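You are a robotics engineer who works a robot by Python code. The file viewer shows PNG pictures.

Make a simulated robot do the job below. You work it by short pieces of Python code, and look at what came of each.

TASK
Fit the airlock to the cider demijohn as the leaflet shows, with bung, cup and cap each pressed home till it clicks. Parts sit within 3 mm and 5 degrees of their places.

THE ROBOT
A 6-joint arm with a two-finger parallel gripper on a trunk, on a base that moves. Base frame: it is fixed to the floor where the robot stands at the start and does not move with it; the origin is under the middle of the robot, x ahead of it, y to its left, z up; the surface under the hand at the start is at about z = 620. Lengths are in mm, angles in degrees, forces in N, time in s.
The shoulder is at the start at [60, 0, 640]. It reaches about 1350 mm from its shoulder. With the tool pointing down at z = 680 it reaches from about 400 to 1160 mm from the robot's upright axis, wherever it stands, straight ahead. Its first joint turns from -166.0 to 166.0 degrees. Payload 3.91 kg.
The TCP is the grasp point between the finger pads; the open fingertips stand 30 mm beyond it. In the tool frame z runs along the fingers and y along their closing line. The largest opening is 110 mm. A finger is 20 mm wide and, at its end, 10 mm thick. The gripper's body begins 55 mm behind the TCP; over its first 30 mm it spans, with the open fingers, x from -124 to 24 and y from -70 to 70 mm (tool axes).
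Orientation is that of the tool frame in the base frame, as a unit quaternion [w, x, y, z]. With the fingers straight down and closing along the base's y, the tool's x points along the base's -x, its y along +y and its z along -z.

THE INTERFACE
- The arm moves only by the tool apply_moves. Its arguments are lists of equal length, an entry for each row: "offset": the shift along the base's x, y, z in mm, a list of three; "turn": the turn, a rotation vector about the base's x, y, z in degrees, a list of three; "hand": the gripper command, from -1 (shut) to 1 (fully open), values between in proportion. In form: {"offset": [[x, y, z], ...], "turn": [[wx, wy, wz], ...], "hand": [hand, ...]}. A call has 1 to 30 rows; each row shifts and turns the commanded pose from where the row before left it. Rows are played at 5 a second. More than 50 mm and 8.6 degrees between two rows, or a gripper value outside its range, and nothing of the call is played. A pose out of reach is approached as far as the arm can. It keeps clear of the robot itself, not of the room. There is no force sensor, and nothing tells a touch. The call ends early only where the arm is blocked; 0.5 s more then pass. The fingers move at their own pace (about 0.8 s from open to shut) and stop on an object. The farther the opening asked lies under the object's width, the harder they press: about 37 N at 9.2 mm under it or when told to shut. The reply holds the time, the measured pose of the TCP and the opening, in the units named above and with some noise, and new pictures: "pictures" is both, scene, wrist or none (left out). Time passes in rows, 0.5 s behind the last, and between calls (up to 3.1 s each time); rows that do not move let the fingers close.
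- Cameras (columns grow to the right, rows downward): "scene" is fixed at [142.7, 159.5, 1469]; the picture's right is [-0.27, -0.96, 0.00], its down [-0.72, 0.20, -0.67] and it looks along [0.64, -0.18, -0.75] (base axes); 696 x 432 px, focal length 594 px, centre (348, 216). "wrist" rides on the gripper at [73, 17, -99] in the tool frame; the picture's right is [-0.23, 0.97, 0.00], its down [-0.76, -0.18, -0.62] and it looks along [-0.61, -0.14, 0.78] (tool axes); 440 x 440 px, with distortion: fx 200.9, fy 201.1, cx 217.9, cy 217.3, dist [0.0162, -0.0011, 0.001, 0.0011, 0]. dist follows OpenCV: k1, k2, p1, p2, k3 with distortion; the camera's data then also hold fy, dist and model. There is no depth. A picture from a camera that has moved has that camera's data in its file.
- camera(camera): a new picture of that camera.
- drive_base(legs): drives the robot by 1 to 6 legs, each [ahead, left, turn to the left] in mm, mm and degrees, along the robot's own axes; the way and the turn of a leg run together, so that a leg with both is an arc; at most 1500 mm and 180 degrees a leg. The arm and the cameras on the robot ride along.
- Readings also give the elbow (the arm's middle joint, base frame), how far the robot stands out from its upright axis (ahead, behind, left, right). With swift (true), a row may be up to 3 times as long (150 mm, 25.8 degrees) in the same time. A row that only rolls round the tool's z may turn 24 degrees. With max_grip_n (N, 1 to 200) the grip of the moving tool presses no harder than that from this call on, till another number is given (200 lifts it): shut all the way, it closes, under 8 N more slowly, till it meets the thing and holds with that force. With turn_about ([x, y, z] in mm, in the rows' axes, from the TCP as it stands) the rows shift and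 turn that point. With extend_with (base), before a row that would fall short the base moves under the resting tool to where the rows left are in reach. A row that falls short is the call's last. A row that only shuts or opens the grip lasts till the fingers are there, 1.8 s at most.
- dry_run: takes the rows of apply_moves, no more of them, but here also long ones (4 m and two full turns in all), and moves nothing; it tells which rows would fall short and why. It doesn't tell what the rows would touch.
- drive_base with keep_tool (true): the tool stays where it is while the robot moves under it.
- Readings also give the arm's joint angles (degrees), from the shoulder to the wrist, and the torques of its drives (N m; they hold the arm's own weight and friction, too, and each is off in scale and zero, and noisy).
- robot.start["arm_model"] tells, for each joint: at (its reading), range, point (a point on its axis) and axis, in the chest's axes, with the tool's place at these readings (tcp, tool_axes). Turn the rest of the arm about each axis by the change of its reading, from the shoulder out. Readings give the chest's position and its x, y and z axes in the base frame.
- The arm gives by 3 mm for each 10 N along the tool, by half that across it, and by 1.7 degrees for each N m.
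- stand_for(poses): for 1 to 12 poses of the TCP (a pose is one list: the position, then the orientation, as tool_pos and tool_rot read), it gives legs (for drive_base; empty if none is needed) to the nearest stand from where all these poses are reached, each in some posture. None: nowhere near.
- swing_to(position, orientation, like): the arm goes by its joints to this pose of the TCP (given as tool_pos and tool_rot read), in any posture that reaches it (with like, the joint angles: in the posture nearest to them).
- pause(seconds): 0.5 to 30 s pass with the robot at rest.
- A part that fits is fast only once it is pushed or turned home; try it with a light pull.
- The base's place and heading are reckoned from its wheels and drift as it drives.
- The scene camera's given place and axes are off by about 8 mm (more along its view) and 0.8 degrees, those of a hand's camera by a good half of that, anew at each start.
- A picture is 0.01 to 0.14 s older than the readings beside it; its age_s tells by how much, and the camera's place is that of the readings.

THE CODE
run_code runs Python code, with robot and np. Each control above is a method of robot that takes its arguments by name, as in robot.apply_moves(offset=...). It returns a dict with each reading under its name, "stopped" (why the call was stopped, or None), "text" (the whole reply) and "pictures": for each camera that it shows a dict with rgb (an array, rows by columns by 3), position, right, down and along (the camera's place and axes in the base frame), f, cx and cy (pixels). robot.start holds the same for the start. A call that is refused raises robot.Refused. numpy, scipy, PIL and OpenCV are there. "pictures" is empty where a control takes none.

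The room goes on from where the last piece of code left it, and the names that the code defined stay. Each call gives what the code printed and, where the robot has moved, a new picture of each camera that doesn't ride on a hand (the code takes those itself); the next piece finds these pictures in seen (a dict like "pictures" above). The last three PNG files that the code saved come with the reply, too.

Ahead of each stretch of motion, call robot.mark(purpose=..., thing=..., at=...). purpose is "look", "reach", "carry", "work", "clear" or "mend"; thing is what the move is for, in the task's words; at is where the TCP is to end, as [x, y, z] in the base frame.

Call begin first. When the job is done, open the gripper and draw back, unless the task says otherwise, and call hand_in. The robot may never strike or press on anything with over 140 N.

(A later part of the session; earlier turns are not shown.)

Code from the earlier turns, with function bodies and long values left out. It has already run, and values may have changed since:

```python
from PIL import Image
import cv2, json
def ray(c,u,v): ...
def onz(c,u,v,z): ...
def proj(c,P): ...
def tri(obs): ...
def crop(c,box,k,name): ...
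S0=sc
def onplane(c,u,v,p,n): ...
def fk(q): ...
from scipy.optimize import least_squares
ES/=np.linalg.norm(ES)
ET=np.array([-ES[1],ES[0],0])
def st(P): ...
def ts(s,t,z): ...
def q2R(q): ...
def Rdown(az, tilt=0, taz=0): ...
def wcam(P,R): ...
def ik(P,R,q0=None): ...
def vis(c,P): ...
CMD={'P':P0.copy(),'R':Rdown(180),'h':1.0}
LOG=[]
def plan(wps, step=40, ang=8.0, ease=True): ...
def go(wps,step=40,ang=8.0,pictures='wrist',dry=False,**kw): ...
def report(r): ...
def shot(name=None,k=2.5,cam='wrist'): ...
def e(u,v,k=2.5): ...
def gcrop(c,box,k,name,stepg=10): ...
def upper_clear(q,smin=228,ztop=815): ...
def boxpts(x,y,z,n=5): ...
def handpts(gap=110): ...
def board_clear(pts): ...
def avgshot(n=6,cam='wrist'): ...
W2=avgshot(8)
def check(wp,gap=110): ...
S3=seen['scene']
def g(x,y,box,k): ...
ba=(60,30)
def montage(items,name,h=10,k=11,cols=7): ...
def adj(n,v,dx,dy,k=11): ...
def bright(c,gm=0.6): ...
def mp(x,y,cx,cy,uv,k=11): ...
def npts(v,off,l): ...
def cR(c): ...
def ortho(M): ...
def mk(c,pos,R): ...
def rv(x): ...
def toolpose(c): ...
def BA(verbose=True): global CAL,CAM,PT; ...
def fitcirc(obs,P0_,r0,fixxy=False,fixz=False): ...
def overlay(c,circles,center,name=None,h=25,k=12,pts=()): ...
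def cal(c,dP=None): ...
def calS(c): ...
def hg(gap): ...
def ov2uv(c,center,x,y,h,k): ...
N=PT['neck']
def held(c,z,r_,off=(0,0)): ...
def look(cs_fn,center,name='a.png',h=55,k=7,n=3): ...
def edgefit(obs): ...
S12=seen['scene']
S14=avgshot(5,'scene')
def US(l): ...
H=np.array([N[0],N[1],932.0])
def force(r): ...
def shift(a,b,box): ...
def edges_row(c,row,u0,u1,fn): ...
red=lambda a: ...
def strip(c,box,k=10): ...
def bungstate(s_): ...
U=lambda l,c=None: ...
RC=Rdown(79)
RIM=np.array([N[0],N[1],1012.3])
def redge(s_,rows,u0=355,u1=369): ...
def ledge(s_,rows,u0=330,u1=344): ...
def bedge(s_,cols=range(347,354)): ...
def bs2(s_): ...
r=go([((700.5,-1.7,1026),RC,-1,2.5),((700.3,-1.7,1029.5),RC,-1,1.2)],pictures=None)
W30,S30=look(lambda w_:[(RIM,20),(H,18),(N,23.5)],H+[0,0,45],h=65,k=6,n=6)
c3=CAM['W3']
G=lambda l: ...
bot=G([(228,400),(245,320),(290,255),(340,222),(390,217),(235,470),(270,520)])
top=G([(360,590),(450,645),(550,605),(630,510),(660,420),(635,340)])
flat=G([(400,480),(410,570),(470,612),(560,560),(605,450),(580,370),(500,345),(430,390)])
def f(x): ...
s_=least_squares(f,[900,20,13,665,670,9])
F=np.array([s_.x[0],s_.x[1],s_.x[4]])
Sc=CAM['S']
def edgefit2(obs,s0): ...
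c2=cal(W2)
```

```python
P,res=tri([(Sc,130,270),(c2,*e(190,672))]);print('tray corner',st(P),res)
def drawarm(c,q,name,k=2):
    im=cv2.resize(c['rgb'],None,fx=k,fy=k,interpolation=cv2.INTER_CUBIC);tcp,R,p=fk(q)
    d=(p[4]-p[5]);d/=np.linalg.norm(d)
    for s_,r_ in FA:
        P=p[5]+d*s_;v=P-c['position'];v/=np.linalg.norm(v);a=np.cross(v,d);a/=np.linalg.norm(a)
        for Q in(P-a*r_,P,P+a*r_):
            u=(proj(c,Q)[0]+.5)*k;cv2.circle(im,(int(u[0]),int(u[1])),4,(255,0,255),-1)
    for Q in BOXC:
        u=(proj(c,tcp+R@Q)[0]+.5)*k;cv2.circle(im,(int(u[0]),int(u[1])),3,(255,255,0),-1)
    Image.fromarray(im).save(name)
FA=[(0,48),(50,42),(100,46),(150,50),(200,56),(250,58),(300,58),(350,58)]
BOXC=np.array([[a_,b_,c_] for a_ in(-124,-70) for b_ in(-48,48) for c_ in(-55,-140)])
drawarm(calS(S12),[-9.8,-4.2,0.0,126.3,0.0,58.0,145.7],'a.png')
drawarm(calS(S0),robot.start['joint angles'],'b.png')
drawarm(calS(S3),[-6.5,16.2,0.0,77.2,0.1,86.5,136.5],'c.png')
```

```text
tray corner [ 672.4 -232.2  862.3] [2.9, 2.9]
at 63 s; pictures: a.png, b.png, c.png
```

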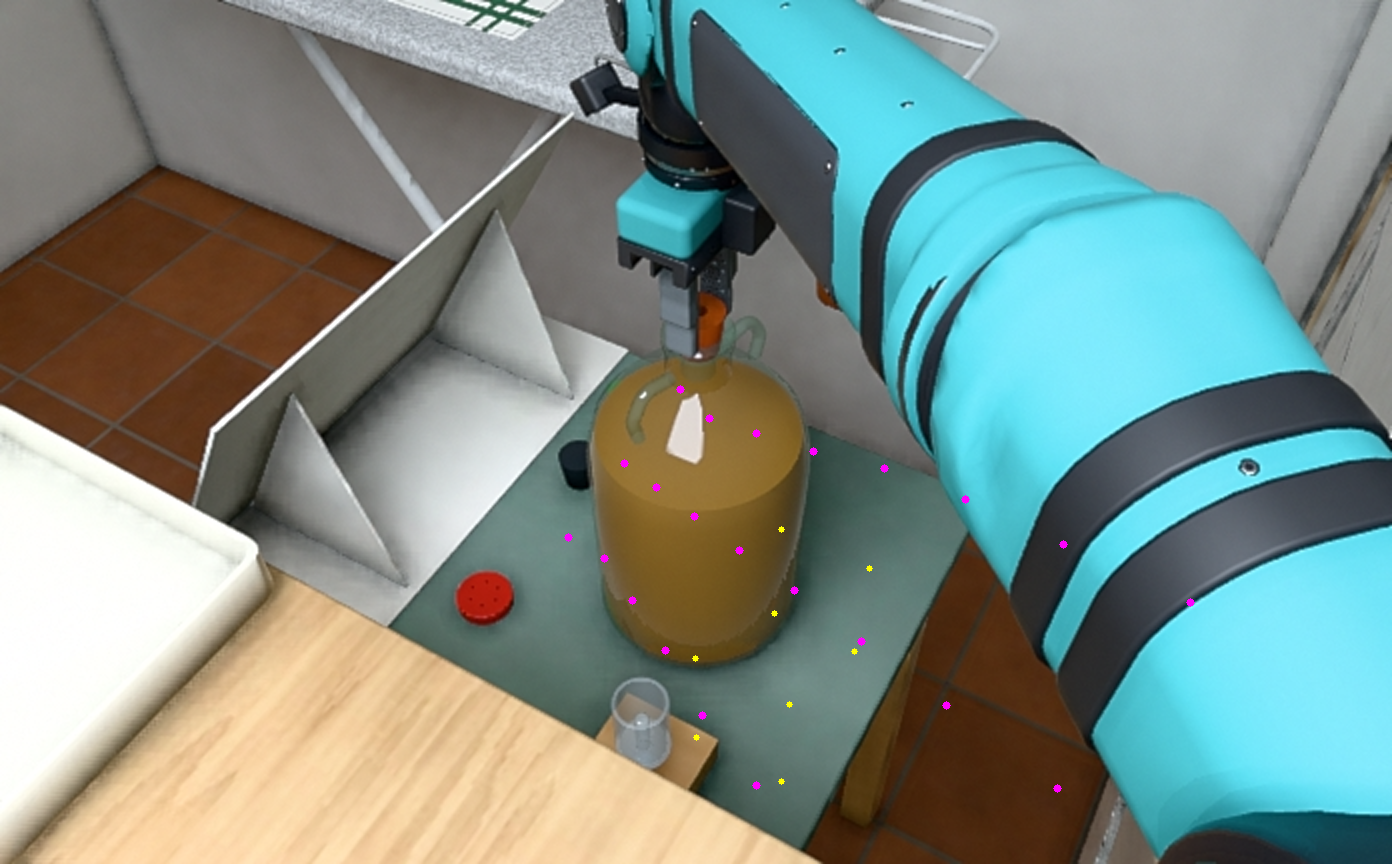

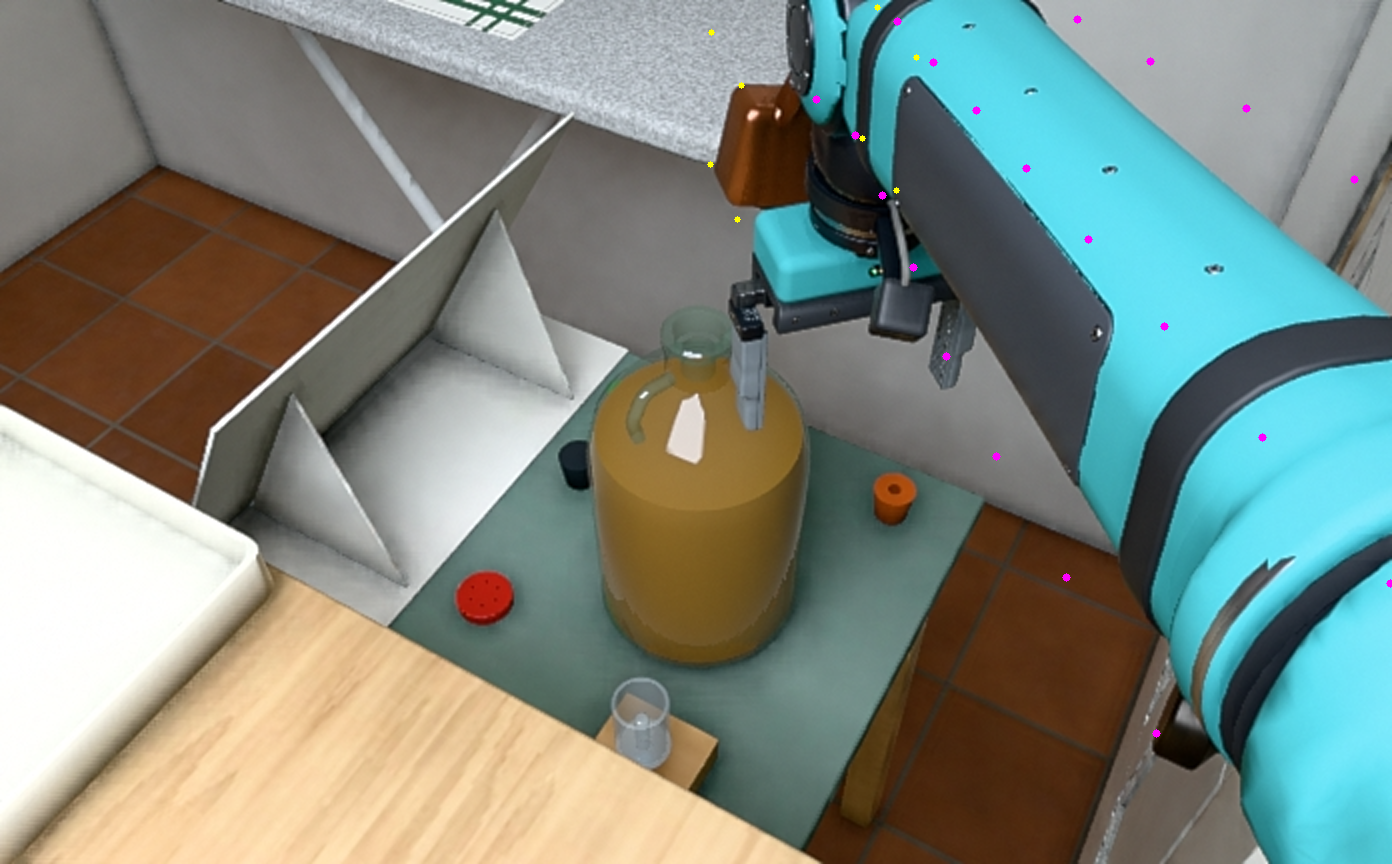

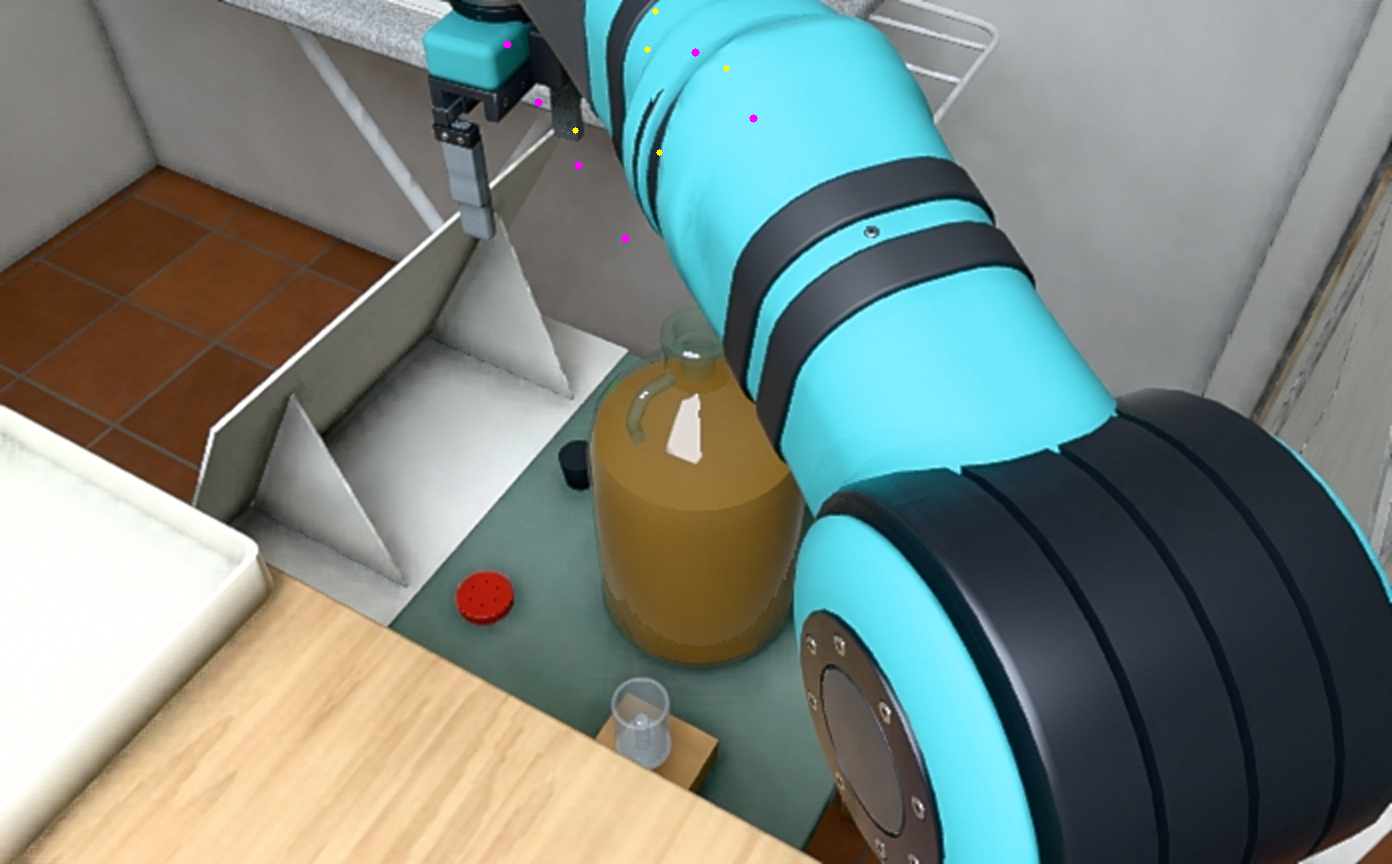

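```python
def sd_box(Q,lo,hi):
    d=np.maximum(np.array(lo)-Q,Q-np.array(hi));return np.linalg.norm(np.maximum(d,0),axis=1)+np.minimum(d.max(1),0)
def sd_poly2(p,poly):
    poly=np.array(poly,float);d=np.full(len(p),1e9);ins=np.zeros(len(p),bool)
    for a,b in zip(poly,np.roll(poly,-1,0)):
        t=np.clip((p-a)@(b-a)/((b-a)@(b-a)),0,1);d=np.minimum(d,np.linalg.norm(p-a-t[:,None]*(b-a),axis=1))
        if a[1]!=b[1]: ins^=((a[1]>p[:,1])!=(b[1]>p[:,1]))&(p[:,0]<a[0]+(p[:,1]-a[1])*(b[0]-a[0])/(b[1]-a[1]))
    return np.where(ins,-d,d)
def extr(d2,dl): return np.where((d2<0)&(dl<0),np.maximum(d2,dl),np.hypot(np.maximum(d2,0),np.maximum(dl,0)))
NS=st(N);TOPZ=[1013]
def obst(P):
    Q=np.stack([P@ES,P@ET,P[:,2]],1);rho=np.hypot(Q[:,0]-NS[0],Q[:,1]-NS[1]);rz=np.stack([rho,Q[:,2]],1);sz=Q[:,[0,2]]
    o={}
    o['jar']=sd_poly2(rz,[(-50,619),(80,619),(80,835),(70,860),(45,882),(24,890),(24,916),(-50,916)])
    o['stack']=sd_poly2(rz,[(-50,916),(24,916),(24,TOPZ[0]),(-50,TOPZ[0])])
    o['handle']=sd_box(Q,(NS[0]-10,NS[1]-66,850),(NS[0]+10,NS[1]+66,905))
    o['board']=extr(sd_poly2(sz,[(743,890),(748,893),(900,620),(893,620)]),np.abs(Q[:,1]+484)-210)
    o['gus']=np.minimum(*[extr(sd_poly2(sz,[(716,620),(776,826),(895,620)]),np.abs(Q[:,1]-t_)-2) for t_ in(-361,-612.5)])
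    o['counter']=np.minimum(sd_box(Q,(230,-248,700),(1500,400,816)),sd_box(Q,(665,-240,800),(1100,100,868)))
    o['iron']=np.minimum(sd_box(Q,(615,-1100,835),(1900,-720,885)),sd_box(Q,(480,-1050,845),(640,-735,885)))
    o['door']=sd_box(Q,(50,-1250,0),(97,-328,2000))
    o['table']=Q[:,2]-620
    o['black']=extr(np.hypot(Q[:,0]-658.5,Q[:,1]+534)-19,Q[:,2]-652)
    return o
def surf(x,y,z,stp=14):
    A=[np.linspace(a,b,max(2,int(np.ceil((b-a)/stp))+1)) for a,b in(x,y,z)]
    Gd=np.array(np.meshgrid(*A,indexing='ij')).reshape(3,-1).T
    m=np.zeros(len(Gd),bool)
    for i,(a,b) in enumerate((x,y,z)): m|=np.isclose(Gd[:,i],a)|np.isclose(Gd[:,i],b)
    return Gd[m]
BODY=surf((-25,25),(-53,53),(-102,-55));BOX=np.vstack([surf((-124,-68),(-49,49),(-135,-55)),surf((-70,-24),(-22,22),(-125,-62))]);CAMB=np.vstack([surf((58,100),(-4,40),(-132,-86)),surf((30,70),(0,25),(-135,-115))])
def parts(P,R,q,gap):
    g_=gap/2;tcp,Rk,p=fk(q);dl=P-tcp;p=[a+dl for a in p]
    fing=np.vstack([surf((-10,10),(g_,g_+12),(-55,30)),surf((-10,10),(-g_-12,-g_),(-55,30))])
    d=(p[4]-p[5]);d/=np.linalg.norm(d);ax=np.cross(d,R[:,2]);ax/=np.linalg.norm(ax);b2=np.cross(ax,d)
    ring=np.array([ax*w_+(d*np.cos(a)+b2*np.sin(a))*r_ for w_,r_ in((-50,30),(-42,43),(0,43),(42,43),(50,30)) for a in np.linspace(0,6.28,16,endpoint=False)])
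    return {'fing':(P+fing@R.T,0),'body':(P+BODY@R.T,0),'box':(P+BOX@R.T,0),'cam':(P+CAMB@R.T,0),'flange':(P+np.outer(np.linspace(-115,-180,5),R[:,2]),38),
      'wrist':(p[5]+ring,0),'fore':(p[5]+np.outer(np.linspace(45,270,16),d),44),'fore2':(np.vstack([p[5]+np.outer(np.linspace(290,370,5),d),np.linspace(p[4],p[3],6)]),60),'elbow':(p[3][None],72),'upper':(np.linspace(p[1],p[3],24),62)}
def clear(P,R,q,gap,skip=(('fing','table'),)):
    out=[]
    for n,(pts,r_) in parts(P,R,q,gap).items():
        for o,d in obst(pts).items():
            if (n,o) not in skip: out.append((round(float(d.min()-r_)),n,o))
    return sorted(out)
def Rlean(psi,th,up=True):
    # wrist leans toward room angle psi; up: camera on the upper side
    a=psi+43.82
    return Rdown(a+180 if up else a,th,a+180)
GP=np.array([F[0],F[1],664.])
res=[]
for psi in (70,80,90,100,110,-120,-150):
  for th in (25,30,35,40,45,50):
    for up in (True,False):
        R=Rlean(psi,th,up);P=GP-R[:,2]*24
        q,er=ik(P,R,[-8,30,0,90,0,60,((180-(psi+43.82+(180 if up else 0))+180)%360-180)])
        cl=clear(P,R,q,44);res.append((cl[0][0],psi,th,up,q.round().astype(int).tolist(),cl[:4]))
for x_ in sorted(res,key=lambda a:-a[0])[:16]:print(x_)
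```

```text
(-43, 70, 25, True, [-8, 29, 0, 95, -31, 53, -88], [(-43, 'upper', 'table'), (8, 'wrist', 'board'), (18, 'fore', 'stack'), (21, 'upper', 'counter')])
(-43, 70, 25, False, [-8, 29, 0, 95, -31, 53, 92], [(-43, 'upper', 'table'), (8, 'wrist', 'board'), (18, 'fore', 'stack'), (21, 'upper', 'counter')])
(-43, 70, 30, True, [-9, 29, 0, 96, -37, 53, -83], [(-43, 'upper', 'table'), (9, 'wrist', 'board'), (19, 'upper', 'counter'), (28, 'flange', 'board')])
(-43, 70, 30, False, [-9, 29, 0, 96, -37, 53, 97], [(-43, 'upper', 'table'), (9, 'wrist', 'board'), (19, 'upper', 'counter'), (28, 'flange', 'board')])
(-43, 70, 35, True, [-10, 29, 0, 97, -44, 54, -77], [(-43, 'upper', 'table'), (1, 'wrist', 'board'), (17, 'upper', 'counter'), (26, 'fore', 'board')])
(-43, 70, 35, False, [-10, 29, 0, 97, -44, 54, 103], [(-43, 'upper', 'table'), (1, 'wrist', 'board'), (17, 'upper', 'counter'), (26, 'fore', 'board')])
(-43, 70, 40, True, [-11, 29, 0, 98, -50, 55, -72], [(-43, 'upper', 'table'), (-1, 'wrist', 'board'), (15, 'upper', 'counter'), (23, 'fore', 'board')])
(-43, 70, 40, False, [-11, 29, 0, 98, -50, 55, 108], [(-43, 'upper', 'table'), (-1, 'wrist', 'board'), (15, 'upper', 'counter'), (23, 'fore', 'board')])
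(-43, 70, 45, True, [-12, 30, 0, 99, -56, 56, -67], [(-43, 'upper', 'table'), (-2, 'wrist', 'board'), (12, 'box', 'table'), (12, 'upper', 'counter')])
(-43, 70, 45, False, [-12, 30, 0, 99, -56, 56, 113], [(-43, 'upper', 'table'), (-2, 'wrist', 'board'), (12, 'upper', 'counter'), (24, 'fore', 'board')])
(-43, 70, 50, True, [-13, 30, 0, 100, -62, 59, -62], [(-43, 'upper', 'table'), (0, 'box', 'table'), (0, 'wrist', 'board'), (8, 'upper', 'counter')])
(-43, 70, 50, False, [-13, 30, 0, 100, -62, 59, 118], [(-43, 'upper', 'table'), (0, 'wrist', 'board'), (8, 'upper', 'counter'), (26, 'fore', 'board')])
(-43, 80, 25, True, [-7, 27, 0, 97, -31, 48, -97], [(-43, 'upper', 'table'), (13, 'fore', 'stack'), (22, 'wrist', 'board'), (27, 'upper', 'counter')])
(-43, 80, 25, False, [-7, 27, 0, 97, -31, 48, 83], [(-43, 'upper', 'table'), (13, 'fore', 'stack'), (22, 'wrist', 'board'), (27, 'upper', 'counter')])
(-43, 80, 30, True, [-8, 27, 0, 99, -38, 47, -91], [(-43, 'upper', 'table'), (26, 'fore', 'stack'), (26, 'upper', 'counter'), (26, 'wrist', 'board')])
(-43, 80, 30, False, [-8, 27, 0, 99, -38, 47, 89], [(-43, 'upper', 'table'), (26, 'fore', 'stack'), (26, 'upper', 'counter'), (26, 'wrist', 'board')])
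at 63 s; pictures: none, as the robot has not moved
```

```python
def clear(P,R,q,gap,skip=(('fing','table'),('upper','table'))):
    out=[]
    for n,(pts,r_) in parts(P,R,q,gap).items():
        for o,d in obst(pts).items():
            if (n,o) not in skip: out.append((round(float(d.min()-r_)),n,o))
    return sorted(out)
res=[]
for psi in (78,82,86,90,95,100):
  for th in (28,31,34,37,40):
    for up in (True,False):
        R=Rlean(psi,th,up);P=GP-R[:,2]*24
        q,er=ik(P,R,[-8,30,0,90,0,60,((180-(psi+43.82+(180 if up else 0))+180)%360-180)])
        cl=clear(P,R,q,44);res.append((cl[0][0],psi,th,up,q.round().astype(int).tolist(),cl[:5]))
for x_ in sorted(res,key=lambda a:-a[0])[:14]:print(x_)
```

```text
(27, 82, 31, True, [-8, 27, 0, 100, -40, 46, -91], [(27, 'fore', 'stack'), (27, 'upper', 'counter'), (28, 'fore', 'jar'), (30, 'wrist', 'board'), (31, 'fing', 'gus')])
(27, 82, 31, False, [-8, 27, 0, 100, -40, 46, 89], [(27, 'fore', 'stack'), (27, 'upper', 'counter'), (28, 'fore', 'jar'), (30, 'wrist', 'board'), (31, 'fing', 'gus')])
(27, 82, 34, True, [-9, 27, 0, 100, -44, 45, -87], [(27, 'upper', 'counter'), (27, 'wrist', 'board'), (28, 'fore', 'jar'), (30, 'fing', 'gus'), (31, 'fore', 'handle')])
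(27, 82, 34, False, [-9, 27, 0, 100, -44, 45, 93], [(27, 'upper', 'counter'), (27, 'wrist', 'board'), (28, 'fore', 'jar'), (30, 'fing', 'gus'), (31, 'fore', 'handle')])
(24, 82, 37, True, [-10, 27, 0, 101, -49, 46, -82], [(24, 'wrist', 'board'), (26, 'upper', 'counter'), (28, 'fore', 'jar'), (30, 'fing', 'gus'), (31, 'fore', 'handle')])
(24, 82, 37, False, [-10, 27, 0, 101, -49, 46, 98], [(24, 'wrist', 'board'), (26, 'upper', 'counter'), (28, 'fore', 'jar'), (30, 'fing', 'gus'), (31, 'fore', 'handle')])
(24, 82, 40, True, [-10, 27, 0, 102, -54, 46, -78], [(24, 'wrist', 'board'), (25, 'box', 'table'), (25, 'upper', 'counter'), (29, 'fore', 'jar'), (30, 'box', 'black')])
(24, 82, 40, False, [-10, 27, 0, 102, -54, 46, 102], [(24, 'wrist', 'board'), (25, 'upper', 'counter'), (29, 'fore', 'jar'), (30, 'fing', 'gus'), (32, 'fore', 'handle')])
(23, 78, 31, True, [-9, 27, 0, 99, -39, 48, -88], [(23, 'wrist', 'board'), (25, 'upper', 'counter'), (30, 'fing', 'gus'), (30, 'fore', 'stack'), (33, 'fore', 'jar')])
(23, 78, 31, False, [-9, 27, 0, 99, -39, 48, 92], [(23, 'wrist', 'board'), (25, 'upper', 'counter'), (30, 'fing', 'gus'), (30, 'fore', 'stack'), (33, 'fore', 'jar')])
(23, 86, 31, True, [-8, 26, 0, 101, -40, 43, -94], [(23, 'fore', 'jar'), (23, 'fore', 'stack'), (28, 'fore', 'handle'), (30, 'upper', 'counter'), (31, 'fing', 'gus')])
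(23, 86, 31, False, [-8, 26, 0, 101, -40, 43, 86], [(23, 'fore', 'jar'), (23, 'fore', 'stack'), (28, 'fore', 'handle'), (30, 'upper', 'counter'), (31, 'fing', 'gus')])
(22, 78, 28, True, [-8, 27, 0, 98, -35, 48, -92], [(22, 'fore', 'stack'), (22, 'wrist', 'board'), (25, 'upper', 'counter'), (30, 'fing', 'gus'), (34, 'fore', 'jar')])
(22, 78, 28, False, [-8, 27, 0, 98, -35, 48, 88], [(22, 'fore', 'stack'), (22, 'wrist', 'board'), (25, 'upper', 'counter'), (30, 'fing', 'gus'), (34, 'fore', 'jar')])
at 63 s; pictures: none, as the robot has not moved
```

```python
PSI,TH=82,32
RF=Rlean(PSI,TH,False);LD=np.array([np.cos(np.radians(PSI+43.82)),np.sin(np.radians(PSI+43.82)),0])
PG=np.r_[F[:2],689.7]+LD*9;print(PG)
def checkc(wp,start=None,n=3,**kw):
    sv=dict(CMD)
    if start: CMD.update(start)
    poses=plan(wp,**kw)[3];CMD.update(sv);q=np.array(LOG[-1]['joint angles'])
    for P,R,h in poses:
        q,er=ik(P,R,q);print(P.round(),q.round().astype(int)[[0,4,5,6]],clear(P,R,q,max(55*(h+1),26))[:n])
rel=[((700.9,-1.3,1027),RC,-1),((700.9,-1.3,1027),RC,hg(54)),((700.9,-1.3,1062),RC,hg(54),18)]
wpA=[((770,25,1072),Rlean(58,16,False),hg(52)),((850,38,1030),RF,hg(50)),(np.r_[PG[:2]+[-12,4],940],RF,hg(48)),(np.r_[PG[:2]+[-2,0],850],RF,hg(48))]
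wpB=[(np.r_[PG[:2],735],RF,hg(46),30),(PG,RF,hg(44),15)]
checkc(rel+wpA+wpB)
```

```text
[891.6  25.7 689.7]
[ 701.   -1. 1027.] [  0   0  86 101] [(-13, 'fing', 'stack'), (69, 'body', 'stack'), (76, 'box', 'stack')]
[ 701.   -1. 1027.] [  0   0  86 101] [(1, 'fing', 'stack'), (69, 'body', 'stack'), (76, 'box', 'stack')]
[ 701.   -1. 1044.] [  0   0  88 101] [(2, 'fing', 'stack'), (86, 'body', 'stack'), (94, 'box', 'stack')]
[ 701.   -1. 1062.] [  0   0  89 101] [(19, 'fing', 'stack'), (104, 'body', 'stack'), (104, 'upper', 'counter')]
[ 718.    5. 1064.] [-2 -4 90 97] [(21, 'fing', 'stack'), (99, 'upper', 'counter'), (105, 'body', 'stack')]
[ 735.   12. 1067.] [-3 -8 90 93] [(22, 'fing', 'stack'), (93, 'upper', 'counter'), (106, 'body', 'stack')]
[ 753.   18. 1070.] [ -5 -12  90  89] [(25, 'fing', 'stack'), (88, 'upper', 'counter'), (108, 'body', 'stack')]
[ 770.   25. 1072.] [ -7 -16  90  85] [(31, 'fing', 'stack'), (83, 'upper', 'counter'), (109, 'body', 'stack')]
[ 790.   28. 1062.] [ -8 -20  86  81] [(38, 'fing', 'stack'), (80, 'upper', 'counter'), (98, 'body', 'stack')]
[ 810.   32. 1051.] [ -9 -23  82  77] [(56, 'fing', 'stack'), (77, 'upper', 'counter'), (89, 'body', 'stack')]
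[ 830.   35. 1040.] [ -9 -27  77  73] [(74, 'upper', 'counter'), (77, 'fing', 'stack'), (84, 'body', 'stack')]
[ 850.   38. 1030.] [-10 -30  72  70] [(71, 'upper', 'counter'), (85, 'body', 'stack'), (95, 'fing', 'stack')]
[ 860.   35. 1000.] [-10 -30  70  71] [(68, 'upper', 'counter'), (78, 'body', 'stack'), (98, 'fing', 'stack')]
[870.  32. 970.] [ -9 -31  67  72] [(64, 'upper', 'counter'), (76, 'fing', 'board'), (82, 'body', 'stack')]
[880.  30. 940.] [ -9 -31  65  74] [(57, 'fing', 'board'), (60, 'upper', 'counter'), (76, 'cam', 'board')]
[883.  28. 910.] [ -9 -32  62  75] [(49, 'cam', 'board'), (51, 'fing', 'board'), (58, 'upper', 'counter')]
[886.  27. 880.] [ -9 -33  60  77] [(29, 'cam', 'board'), (35, 'body', 'board'), (47, 'fing', 'board')]
[890.  26. 850.] [ -8 -34  58  78] [(23, 'body', 'board'), (24, 'cam', 'board'), (43, 'fing', 'board')]
[890.  26. 821.] [ -8 -35  55  80] [(21, 'body', 'board'), (24, 'cam', 'board'), (37, 'fore', 'stack')]
[891.  26. 792.] [ -8 -36  53  82] [(25, 'body', 'board'), (30, 'fore', 'stack'), (31, 'cam', 'board')]
[891.  26. 764.] [ -8 -37  51  84] [(26, 'wrist', 'board'), (27, 'fore', 'stack'), (33, 'flange', 'board')]
[892.  26. 735.] [ -8 -39  49  86] [(17, 'wrist', 'board'), (26, 'fore', 'stack'), (31, 'flange', 'board')]
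[892.  26. 724.] [ -8 -39  48  87] [(20, 'wrist', 'board'), (27, 'fore', 'stack'), (32, 'flange', 'board')]
[892.  26. 712.] [ -8 -40  47  88] [(23, 'wrist', 'board'), (26, 'fore', 'stack'), (32, 'upper', 'counter')]
[892.  26. 701.] [ -8 -40  47  89] [(26, 'fore', 'stack'), (27, 'wrist', 'board'), (30, 'upper', 'counter')]
[892.  26. 690.] [ -8 -41  46  90] [(26, 'fore', 'stack'), (28, 'upper', 'counter'), (29, 'wrist', 'board')]
at 63 s; pictures: none, as the robot has not moved
```

```python
robot.mark(purpose='clear',thing='cup',at=[700.6,-1.4,1062])
r=go([((700.3,-1.7,1029.5),RC,hg(54)),((700.6,-1.4,1062),RC,hg(54),17)],pictures='wrist');W31=r['pictures']['wrist']
wpA=[((770,25,1072),Rlean(58,16,False),hg(52)),((846,34,1030),RF,hg(50)),(np.r_[PG[:2]+[-14,0],940],RF,hg(48)),(np.r_[PG[:2]+[-8,-4],850],RF,hg(48))]
robot.mark(purpose='reach',thing='green bell',at=PG.tolist())
r=go(wpA,pictures=None)
W32=avgshot(4);S32=avgshot(5,'scene');print(bs2(S32),toolpose(W32)[0])
Image.fromarray(W32['rgb']).resize((1100,1100),Image.LANCZOS).save('w.png')
fl=[([F[0],F[1],619],13),([F[0],F[1],670],13),(F,8.9)]
overlay(cal(W32),fl,F-[0,0,25],'a.png',h=40,k=10)
```

```text
stopped None t 64.4 pos [ 700.6   -0.1 1062.1] err [0.  1.3 0.1] rot err [ 0.1 -0.2 -0. ] gap 54.1
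 q [0.1, 4.0, 0.0, 86.4, 0.1, 89.3, 100.9] tq [-0.57, -29.73, -1.14, -20.68, -0.31, 0.15, -0.17]
stopped None t 67.8 pos [882.4  23.6 850.4] err [-1.2  1.9  0.4] rot err [-0.3  0.3 -0. ] gap 48.1
 q [-8.4, 19.0, 0.0, 92.5, -34.2, 57.6, 78.5] tq [-0.6, -44.85, -0.85, -19.51, -0.83, -0.16, -0.12]
('centre 348.71 (home 348.55)', [-12.1, -9.4, -7.9, -7.0, -6.3, -5.6, -5.0]) [882.9  24.4 849.9]
at 68 s; pictures: scene, w.png, a.png
```

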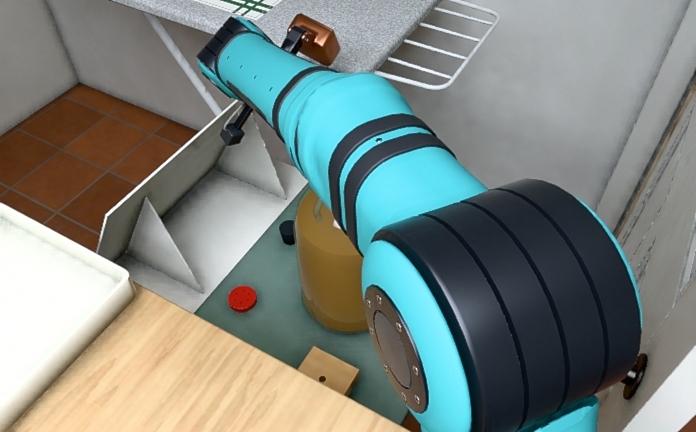

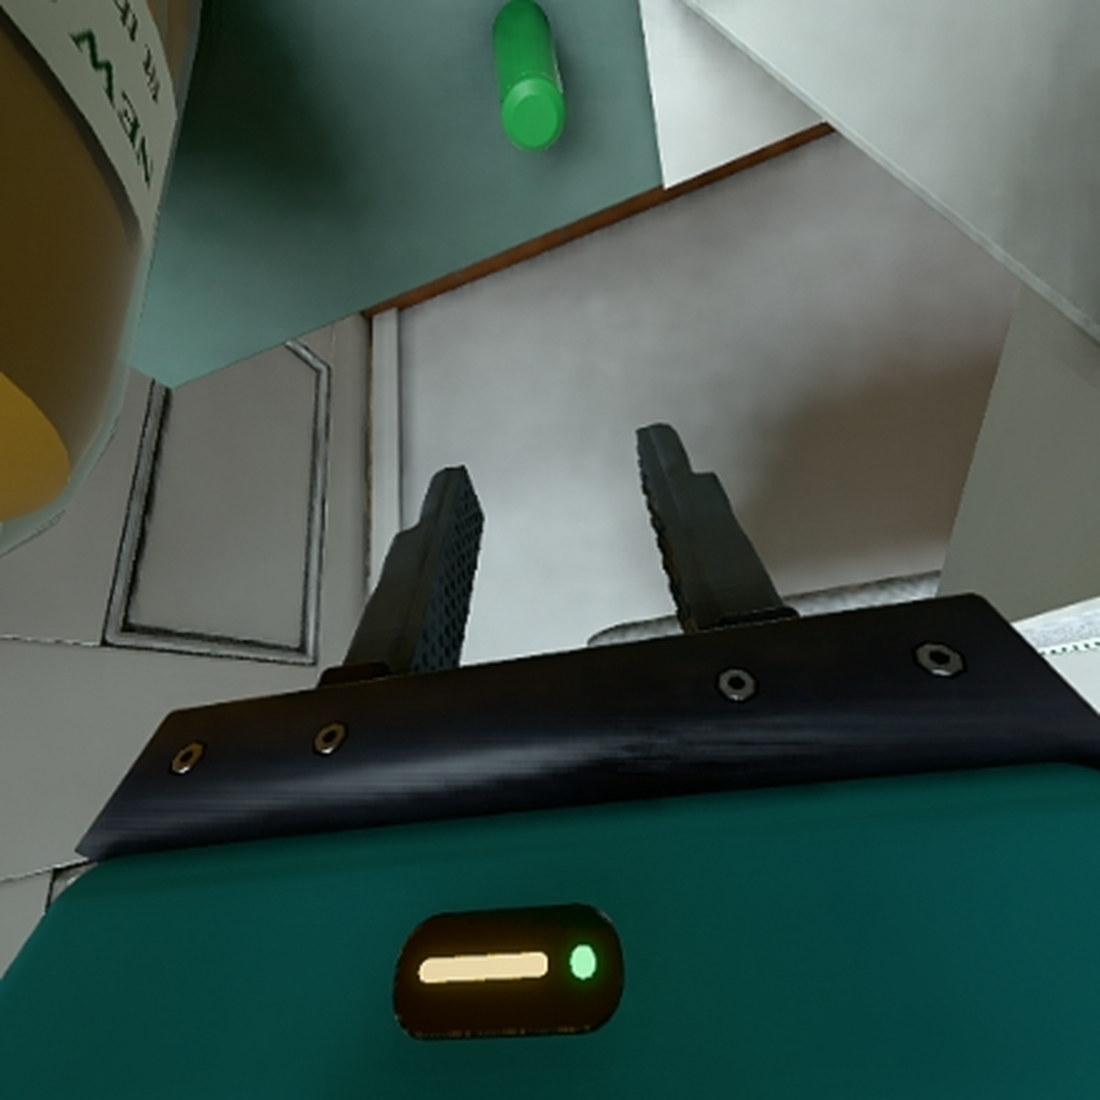

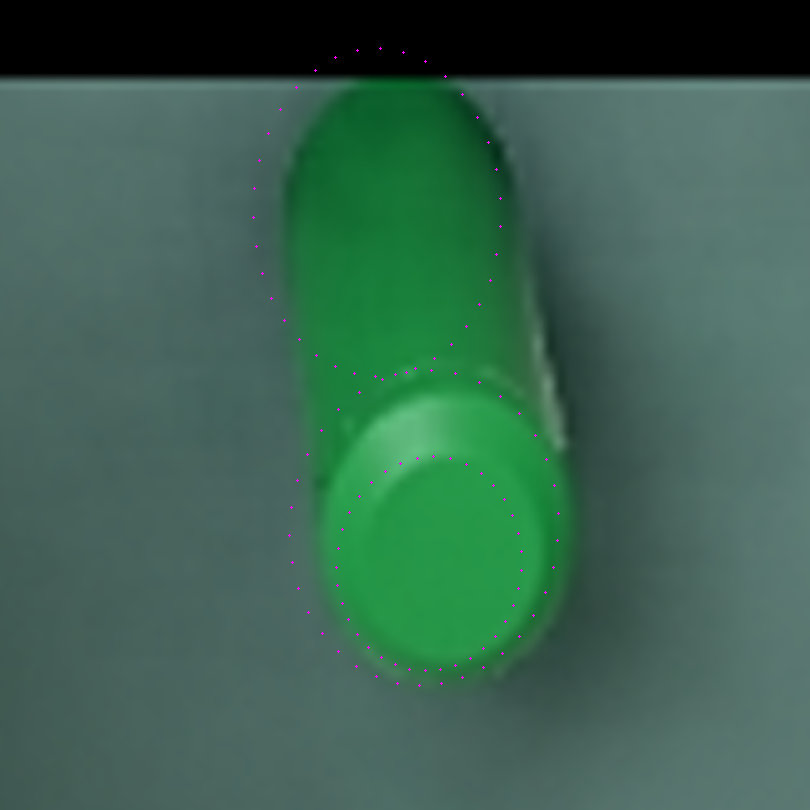

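```python
cw=cal(W32);cen=F-[0,0,25];U=lambda l:[ov2uv(cw,cen,x_,y_,40,10) for x_,y_ in l]
bot2=U([(283,215),(295,150),(330,97),(470,97),(503,150),(516,200)]);top2=U([(318,520),(335,610),(380,670),(440,688),(510,665),(560,595),(577,520)]);flat2=U([(363,560),(385,495),(445,455),(510,485),(543,555),(515,630),(445,665),(385,630)])
def f(x):
    o=[]
    for c_,b_,t_,f_,w_ in((c3,bot,top,flat,0.6),(cw,bot2,top2,flat2,1)):
        for pts,z,r_ in((b_,619,x[2]),(t_,x[3],x[2]),(f_,x[4],x[5])): o+=[w_*(np.linalg.norm(onz(c_,*uv,z)[:2]-x[:2])-r_) for uv in pts]
    return o
s_=least_squares(f,[900,20,13,665,670,9]);print(s_.x,np.std(s_.fun));F=np.array([s_.x[0],s_.x[1],s_.x[4]]);print(st(F))
PG=np.r_[F[:2],F[2]+15.5]+LD*9;print(PG)
wpB=[(np.r_[PG[:2]+[-7,-6],790],RF,hg(46),30),(np.r_[PG[:2]+[-5,-5],725],RF,hg(46),22),(np.r_[PG[:2]+[0,-1],712],RF,hg(46),15)]
checkc(wpB)
```

```text
[898.2  19.4  12.3 672.5 675.2   8.7] 0.6732136840465859
[ 661.5 -608.   675.2]
[893.   26.7 690.7]
[884.  21. 830.] [ -8 -35  56  80] [(28, 'body', 'board'), (29, 'cam', 'board'), (37, 'fore', 'stack')]
[885.  21. 810.] [ -8 -35  54  81] [(28, 'body', 'board'), (30, 'fore', 'stack'), (33, 'cam', 'board')]
[886.  21. 790.] [ -8 -36  53  82] [(26, 'fore', 'stack'), (32, 'body', 'board'), (36, 'body', 'jar')]
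[887.  21. 768.] [ -8 -37  51  84] [(23, 'fore', 'stack'), (33, 'wrist', 'board'), (34, 'body', 'jar')]
[887.  21. 747.] [ -8 -38  50  85] [(23, 'fore', 'stack'), (26, 'wrist', 'board'), (34, 'body', 'jar')]
[888.  22. 725.] [ -8 -39  48  87] [(24, 'fore', 'stack'), (25, 'wrist', 'board'), (35, 'body', 'jar')]
[893.  26. 712.] [ -8 -40  47  88] [(22, 'wrist', 'board'), (26, 'fore', 'stack'), (32, 'upper', 'counter')]
at 68 s; pictures: none, as the robot has not moved
```

```python
FA=[(0,48),(50,44),(100,44),(150,44),(200,44),(250,44),(300,60),(350,60)]
c=calS(S32);q=r['joint angles'];tcp,R,p=fk(q);dl=np.array(r['tool_pos'])-tcp;print(dl)
k=4;im=cv2.resize(c['rgb'][0:260,170:470],None,fx=k,fy=k,interpolation=cv2.INTER_CUBIC)
d=(p[4]-p[5]);d/=np.linalg.norm(d)
for s_,r_ in FA:
    P=p[5]+dl+d*s_;v=P-c['position'];v/=np.linalg.norm(v);a=np.cross(v,d);a/=np.linalg.norm(a)
    for Q in(P-a*r_,P,P+a*r_):
        u=(proj(c,Q)[0]-[170,0]+.5)*k;cv2.circle(im,(int(u[0]),int(u[1])),4,(255,0,255),-1)
for Q in parts(np.array(r['tool_pos']),RF,q,48)['wrist'][0]:
    u=(proj(c,Q)[0]-[170,0]+.5)*k;cv2.circle(im,(int(u[0]),int(u[1])),2,(255,255,0),-1)
Image.fromarray(im).save('a.png')
```

```text
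[ 4.6  1.3 -3.1]
at 68 s; pictures: a.png
```

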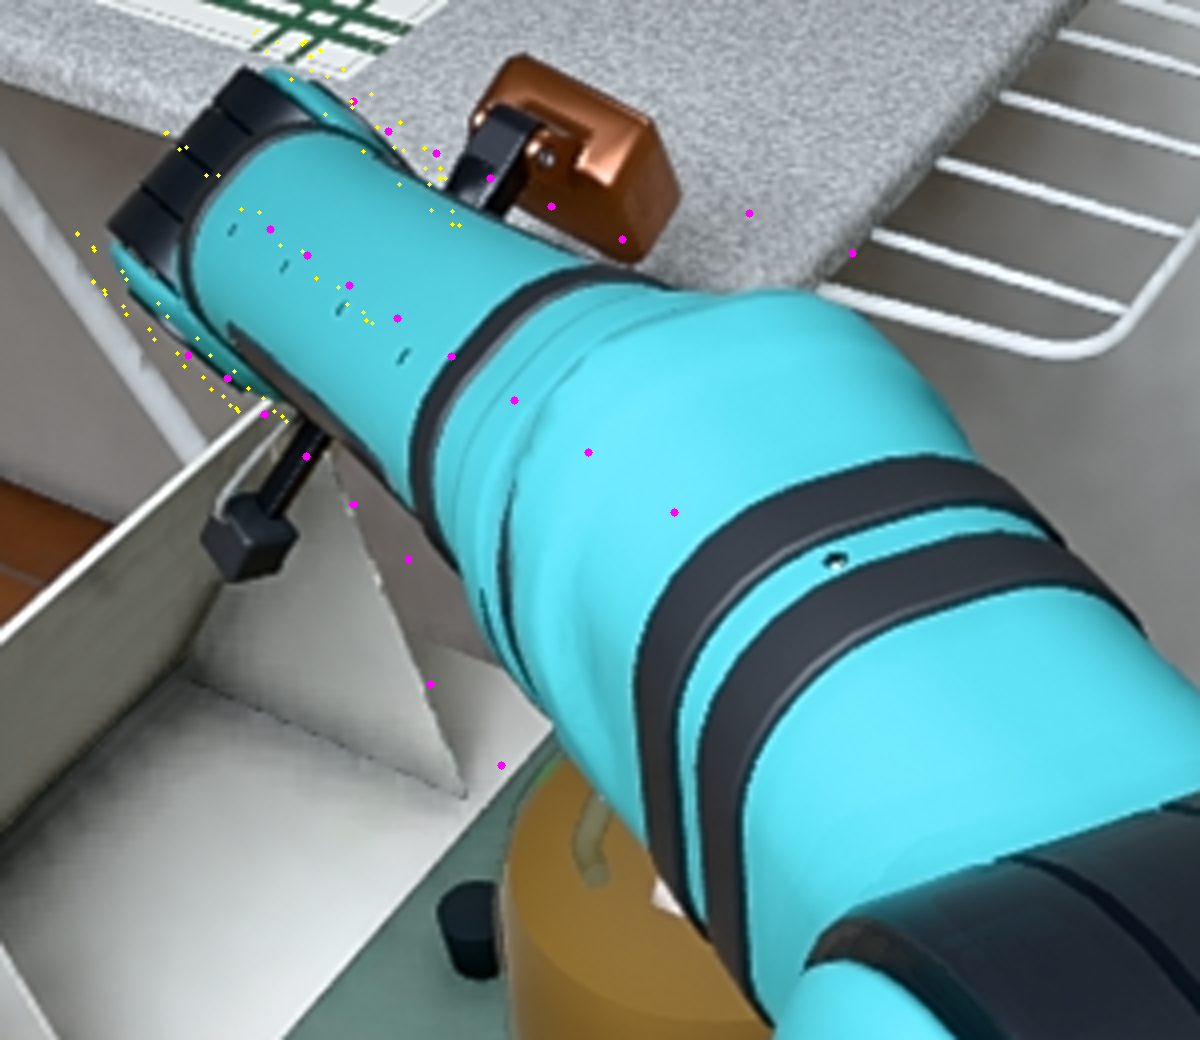

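```python
r=go(wpB,pictures=None)
W33=avgshot(4);print(toolpose(W33)[0])
fl=[([F[0],F[1],619],12.3),([F[0],F[1],672],12.3),(F,8.7)]
overlay(cal(W33),fl,F-[0,0,20],'a.png',h=60,k=8)
```

```text
stopped None t 69.6 pos [892.3  26.2 711.4] err [-0.7  0.5 -0.6] rot err [-0.3  0.3 -0.1] gap 46.5
 q [-8.5, 25.1, 0.0, 98.9, -39.9, 47.6, 88.0] tq [-0.58, -49.84, -0.65, -18.58, -0.87, -0.04, -0.09]
[892.2  26.3 710.4]
at 70 s; pictures: scene, a.png
```

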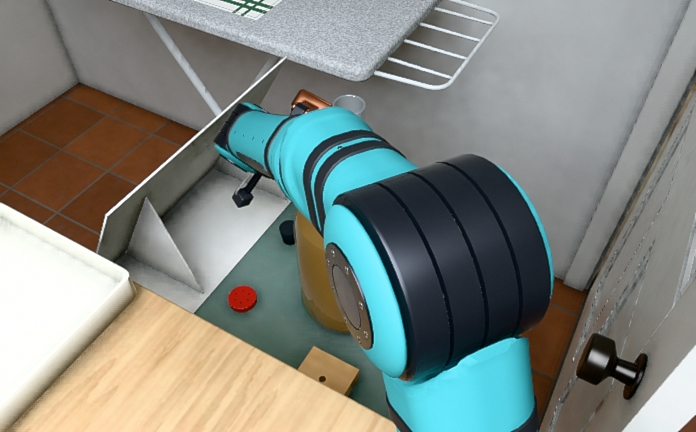

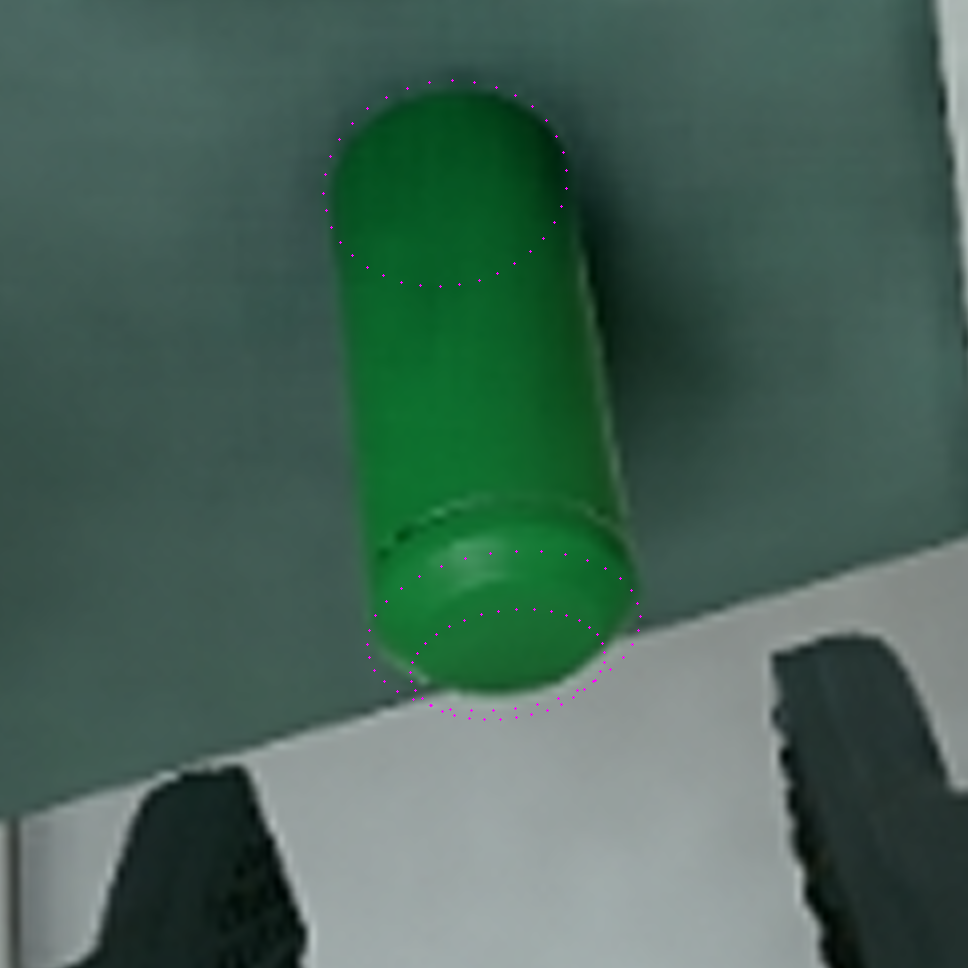

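```python
tgt=np.array([PG[0]+0.7,PG[1]-0.6,688.8])
robot.mark(purpose='reach',thing='green bell',at=tgt.tolist())
r=go([(tgt,RF,hg(42),8),(tgt,RF,hg(42)),(tgt,RF,-1)],pictures=None,max_grip_n=15)
W34=avgshot(4);print(toolpose(W34)[0])
F=np.array([F[0],F[1],673.5])
fl=[([F[0],F[1],619.5],12.3),([F[0],F[1],667],12.3),(F,8.7)]
overlay(cal(W34),fl,F-[0,0,20],'a.png',h=60,k=8)
```

```text
stopped None t 72.0 pos [891.6  27.2 690. ] err [-2.1  1.1  1.2] rot err [-0.3  0.2 -0.2] gap 23.8
 q [-8.6, 26.2, 0.0, 99.7, -41.2, 46.1, 90.0] tq [-1.22, -48.93, -0.84, -17.94, -0.8, 0.06, 0.0]
[892.9  27.  690. ]
at 72 s; pictures: scene, a.png
```

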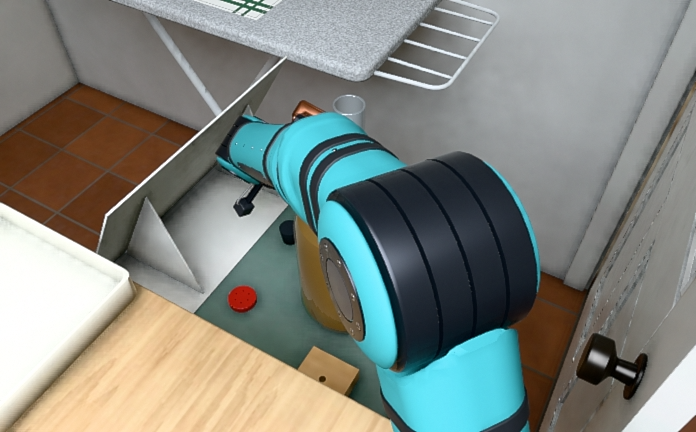

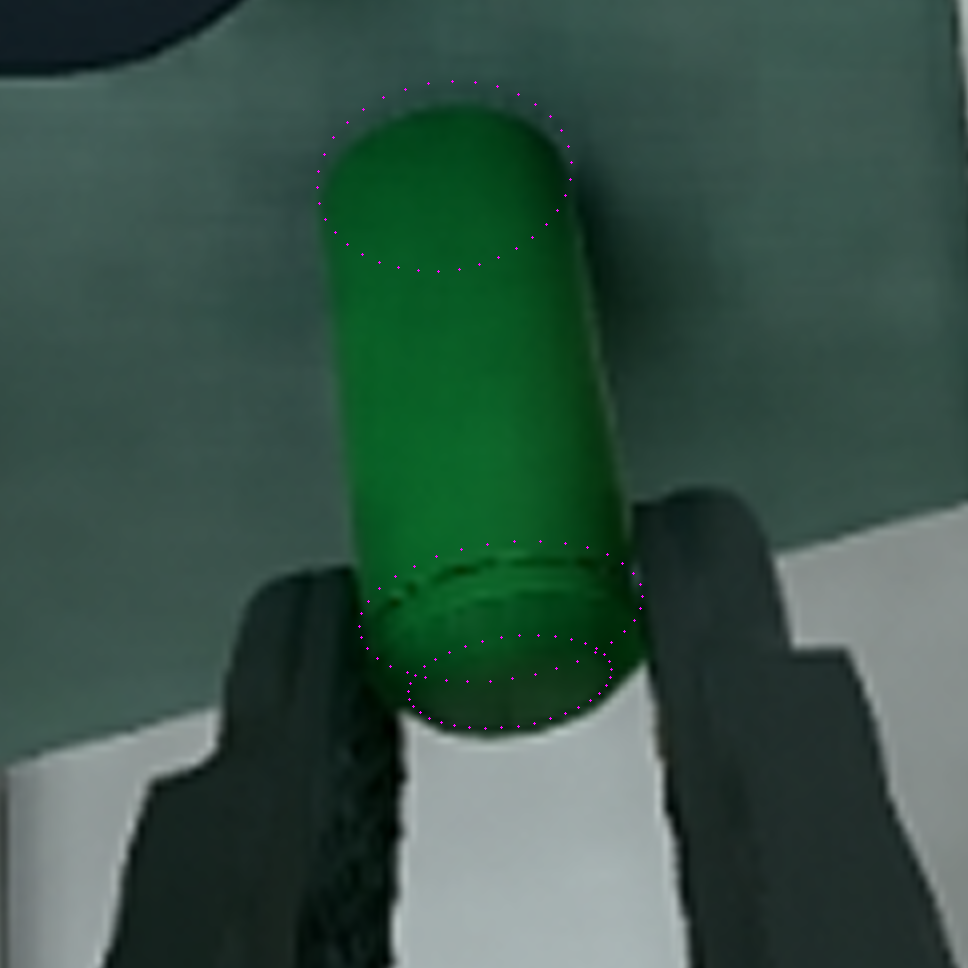

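```python
PP=np.r_[N[:2],1090]+LD*9.3+[1.2,-0.8,0]
wp=[(np.r_[PG[:2]+[-5,-5],725],RF,-1,18),(np.r_[PG[:2]+[-7,-6],790],RF,-1,35),(np.r_[PG[:2]+[-8,-4],850],RF,-1,35),(np.r_[PG[:2]+[-14,0],950],RF,-1,45),((846,28,1040),RF,-1,48),((790,20,1095),RF,-1),((730,11,1105),RF,-1),(PP,RF,-1,20)]
checkc(wp,n=2);go(wp,dry=True)
robot.mark(purpose='carry',thing='green bell',at=[PP[0],PP[1],1045])
r=go(wp,pictures=None)
W35=avgshot(5);S35=avgshot(5,'scene');Pt=toolpose(W35)[0];print(Pt,bs2(S35))
def flo(Pt): 
    c=Pt-LD*9.3;return [(c-[0,0,69],12.3),(c-[0,0,21.5],12.3)]
cs=flo(Pt)+[(RIM,20),(RIM,17.5)]
Image.fromarray(np.hstack([overlay(cal(W35),cs,RIM+[0,0,10],h=60,k=6),overlay(calS(S35),cs,RIM+[0,0,10],h=60,k=6)])).save('a.png')
```

```text
[892.  25. 701.] [ -8 -40  47  89] [(25, 'fore', 'stack'), (27, 'wrist', 'board')]
[890.  23. 713.] [ -8 -40  47  88] [(25, 'fore', 'stack'), (25, 'wrist', 'board')]
[888.  22. 725.] [ -8 -39  48  87] [(24, 'fore', 'stack'), (25, 'wrist', 'board')]
[887.  21. 758.] [ -8 -38  50  84] [(23, 'fore', 'stack'), (27, 'wrist', 'board')]
[886.  21. 790.] [ -8 -36  53  82] [(26, 'fore', 'stack'), (32, 'body', 'board')]
[885.  22. 820.] [ -8 -35  55  80] [(26, 'body', 'board'), (30, 'cam', 'board')]
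[885.  23. 850.] [ -8 -34  57  78] [(29, 'body', 'board'), (29, 'cam', 'board')]
[883.  24. 883.] [ -8 -33  60  76] [(34, 'cam', 'board'), (40, 'body', 'board')]
[881.  25. 917.] [ -9 -32  63  75] [(57, 'cam', 'board'), (59, 'upper', 'counter')]
[879.  27. 950.] [ -9 -31  66  73] [(61, 'upper', 'counter'), (73, 'fing', 'board')]
[862.  27. 995.] [ -9 -30  69  71] [(68, 'upper', 'counter'), (76, 'body', 'stack')]
[ 846.   28. 1040.] [ -9 -30  73  69] [(74, 'upper', 'counter'), (85, 'body', 'stack')]
[ 818.   24. 1068.] [ -9 -29  75  68] [(82, 'upper', 'counter'), (83, 'fing', 'stack')]
[ 790.   20. 1095.] [ -9 -29  77  67] [(73, 'fing', 'stack'), (90, 'upper', 'counter')]
[ 760.   16. 1100.] [ -9 -29  76  67] [(60, 'fing', 'stack'), (99, 'upper', 'counter')]
[ 730.   11. 1105.] [ -9 -29  77  67] [(61, 'fing', 'stack'), (108, 'upper', 'counter')]
[ 712.    9. 1098.] [ -9 -29  76  67] [(54, 'fing', 'stack'), (113, 'upper', 'counter')]
[ 695.    6. 1090.] [ -9 -29  75  68] [(46, 'fing', 'stack'), (116, 'body', 'stack')]
18 rows every row is in reach
stopped None t 76.0 pos [ 695.     7.5 1088.7] err [ 0.5  1.5 -1.3] rot err [-0.2  0.2  0. ] gap 23.8
 q [-9.6, -1.8, 0.0, 93.3, -29.7, 75.2, 68.1] tq [-0.31, -24.83, -0.63, -20.74, -0.98, -0.21, -0.15]
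[ 696.     8.1 1089. ] ('centre 348.57 (home 348.55)', [21.9, 24.1, 20.7, 10.7, 6.6, 10.1, 14.3])
at 76 s; pictures: scene, a.png
```

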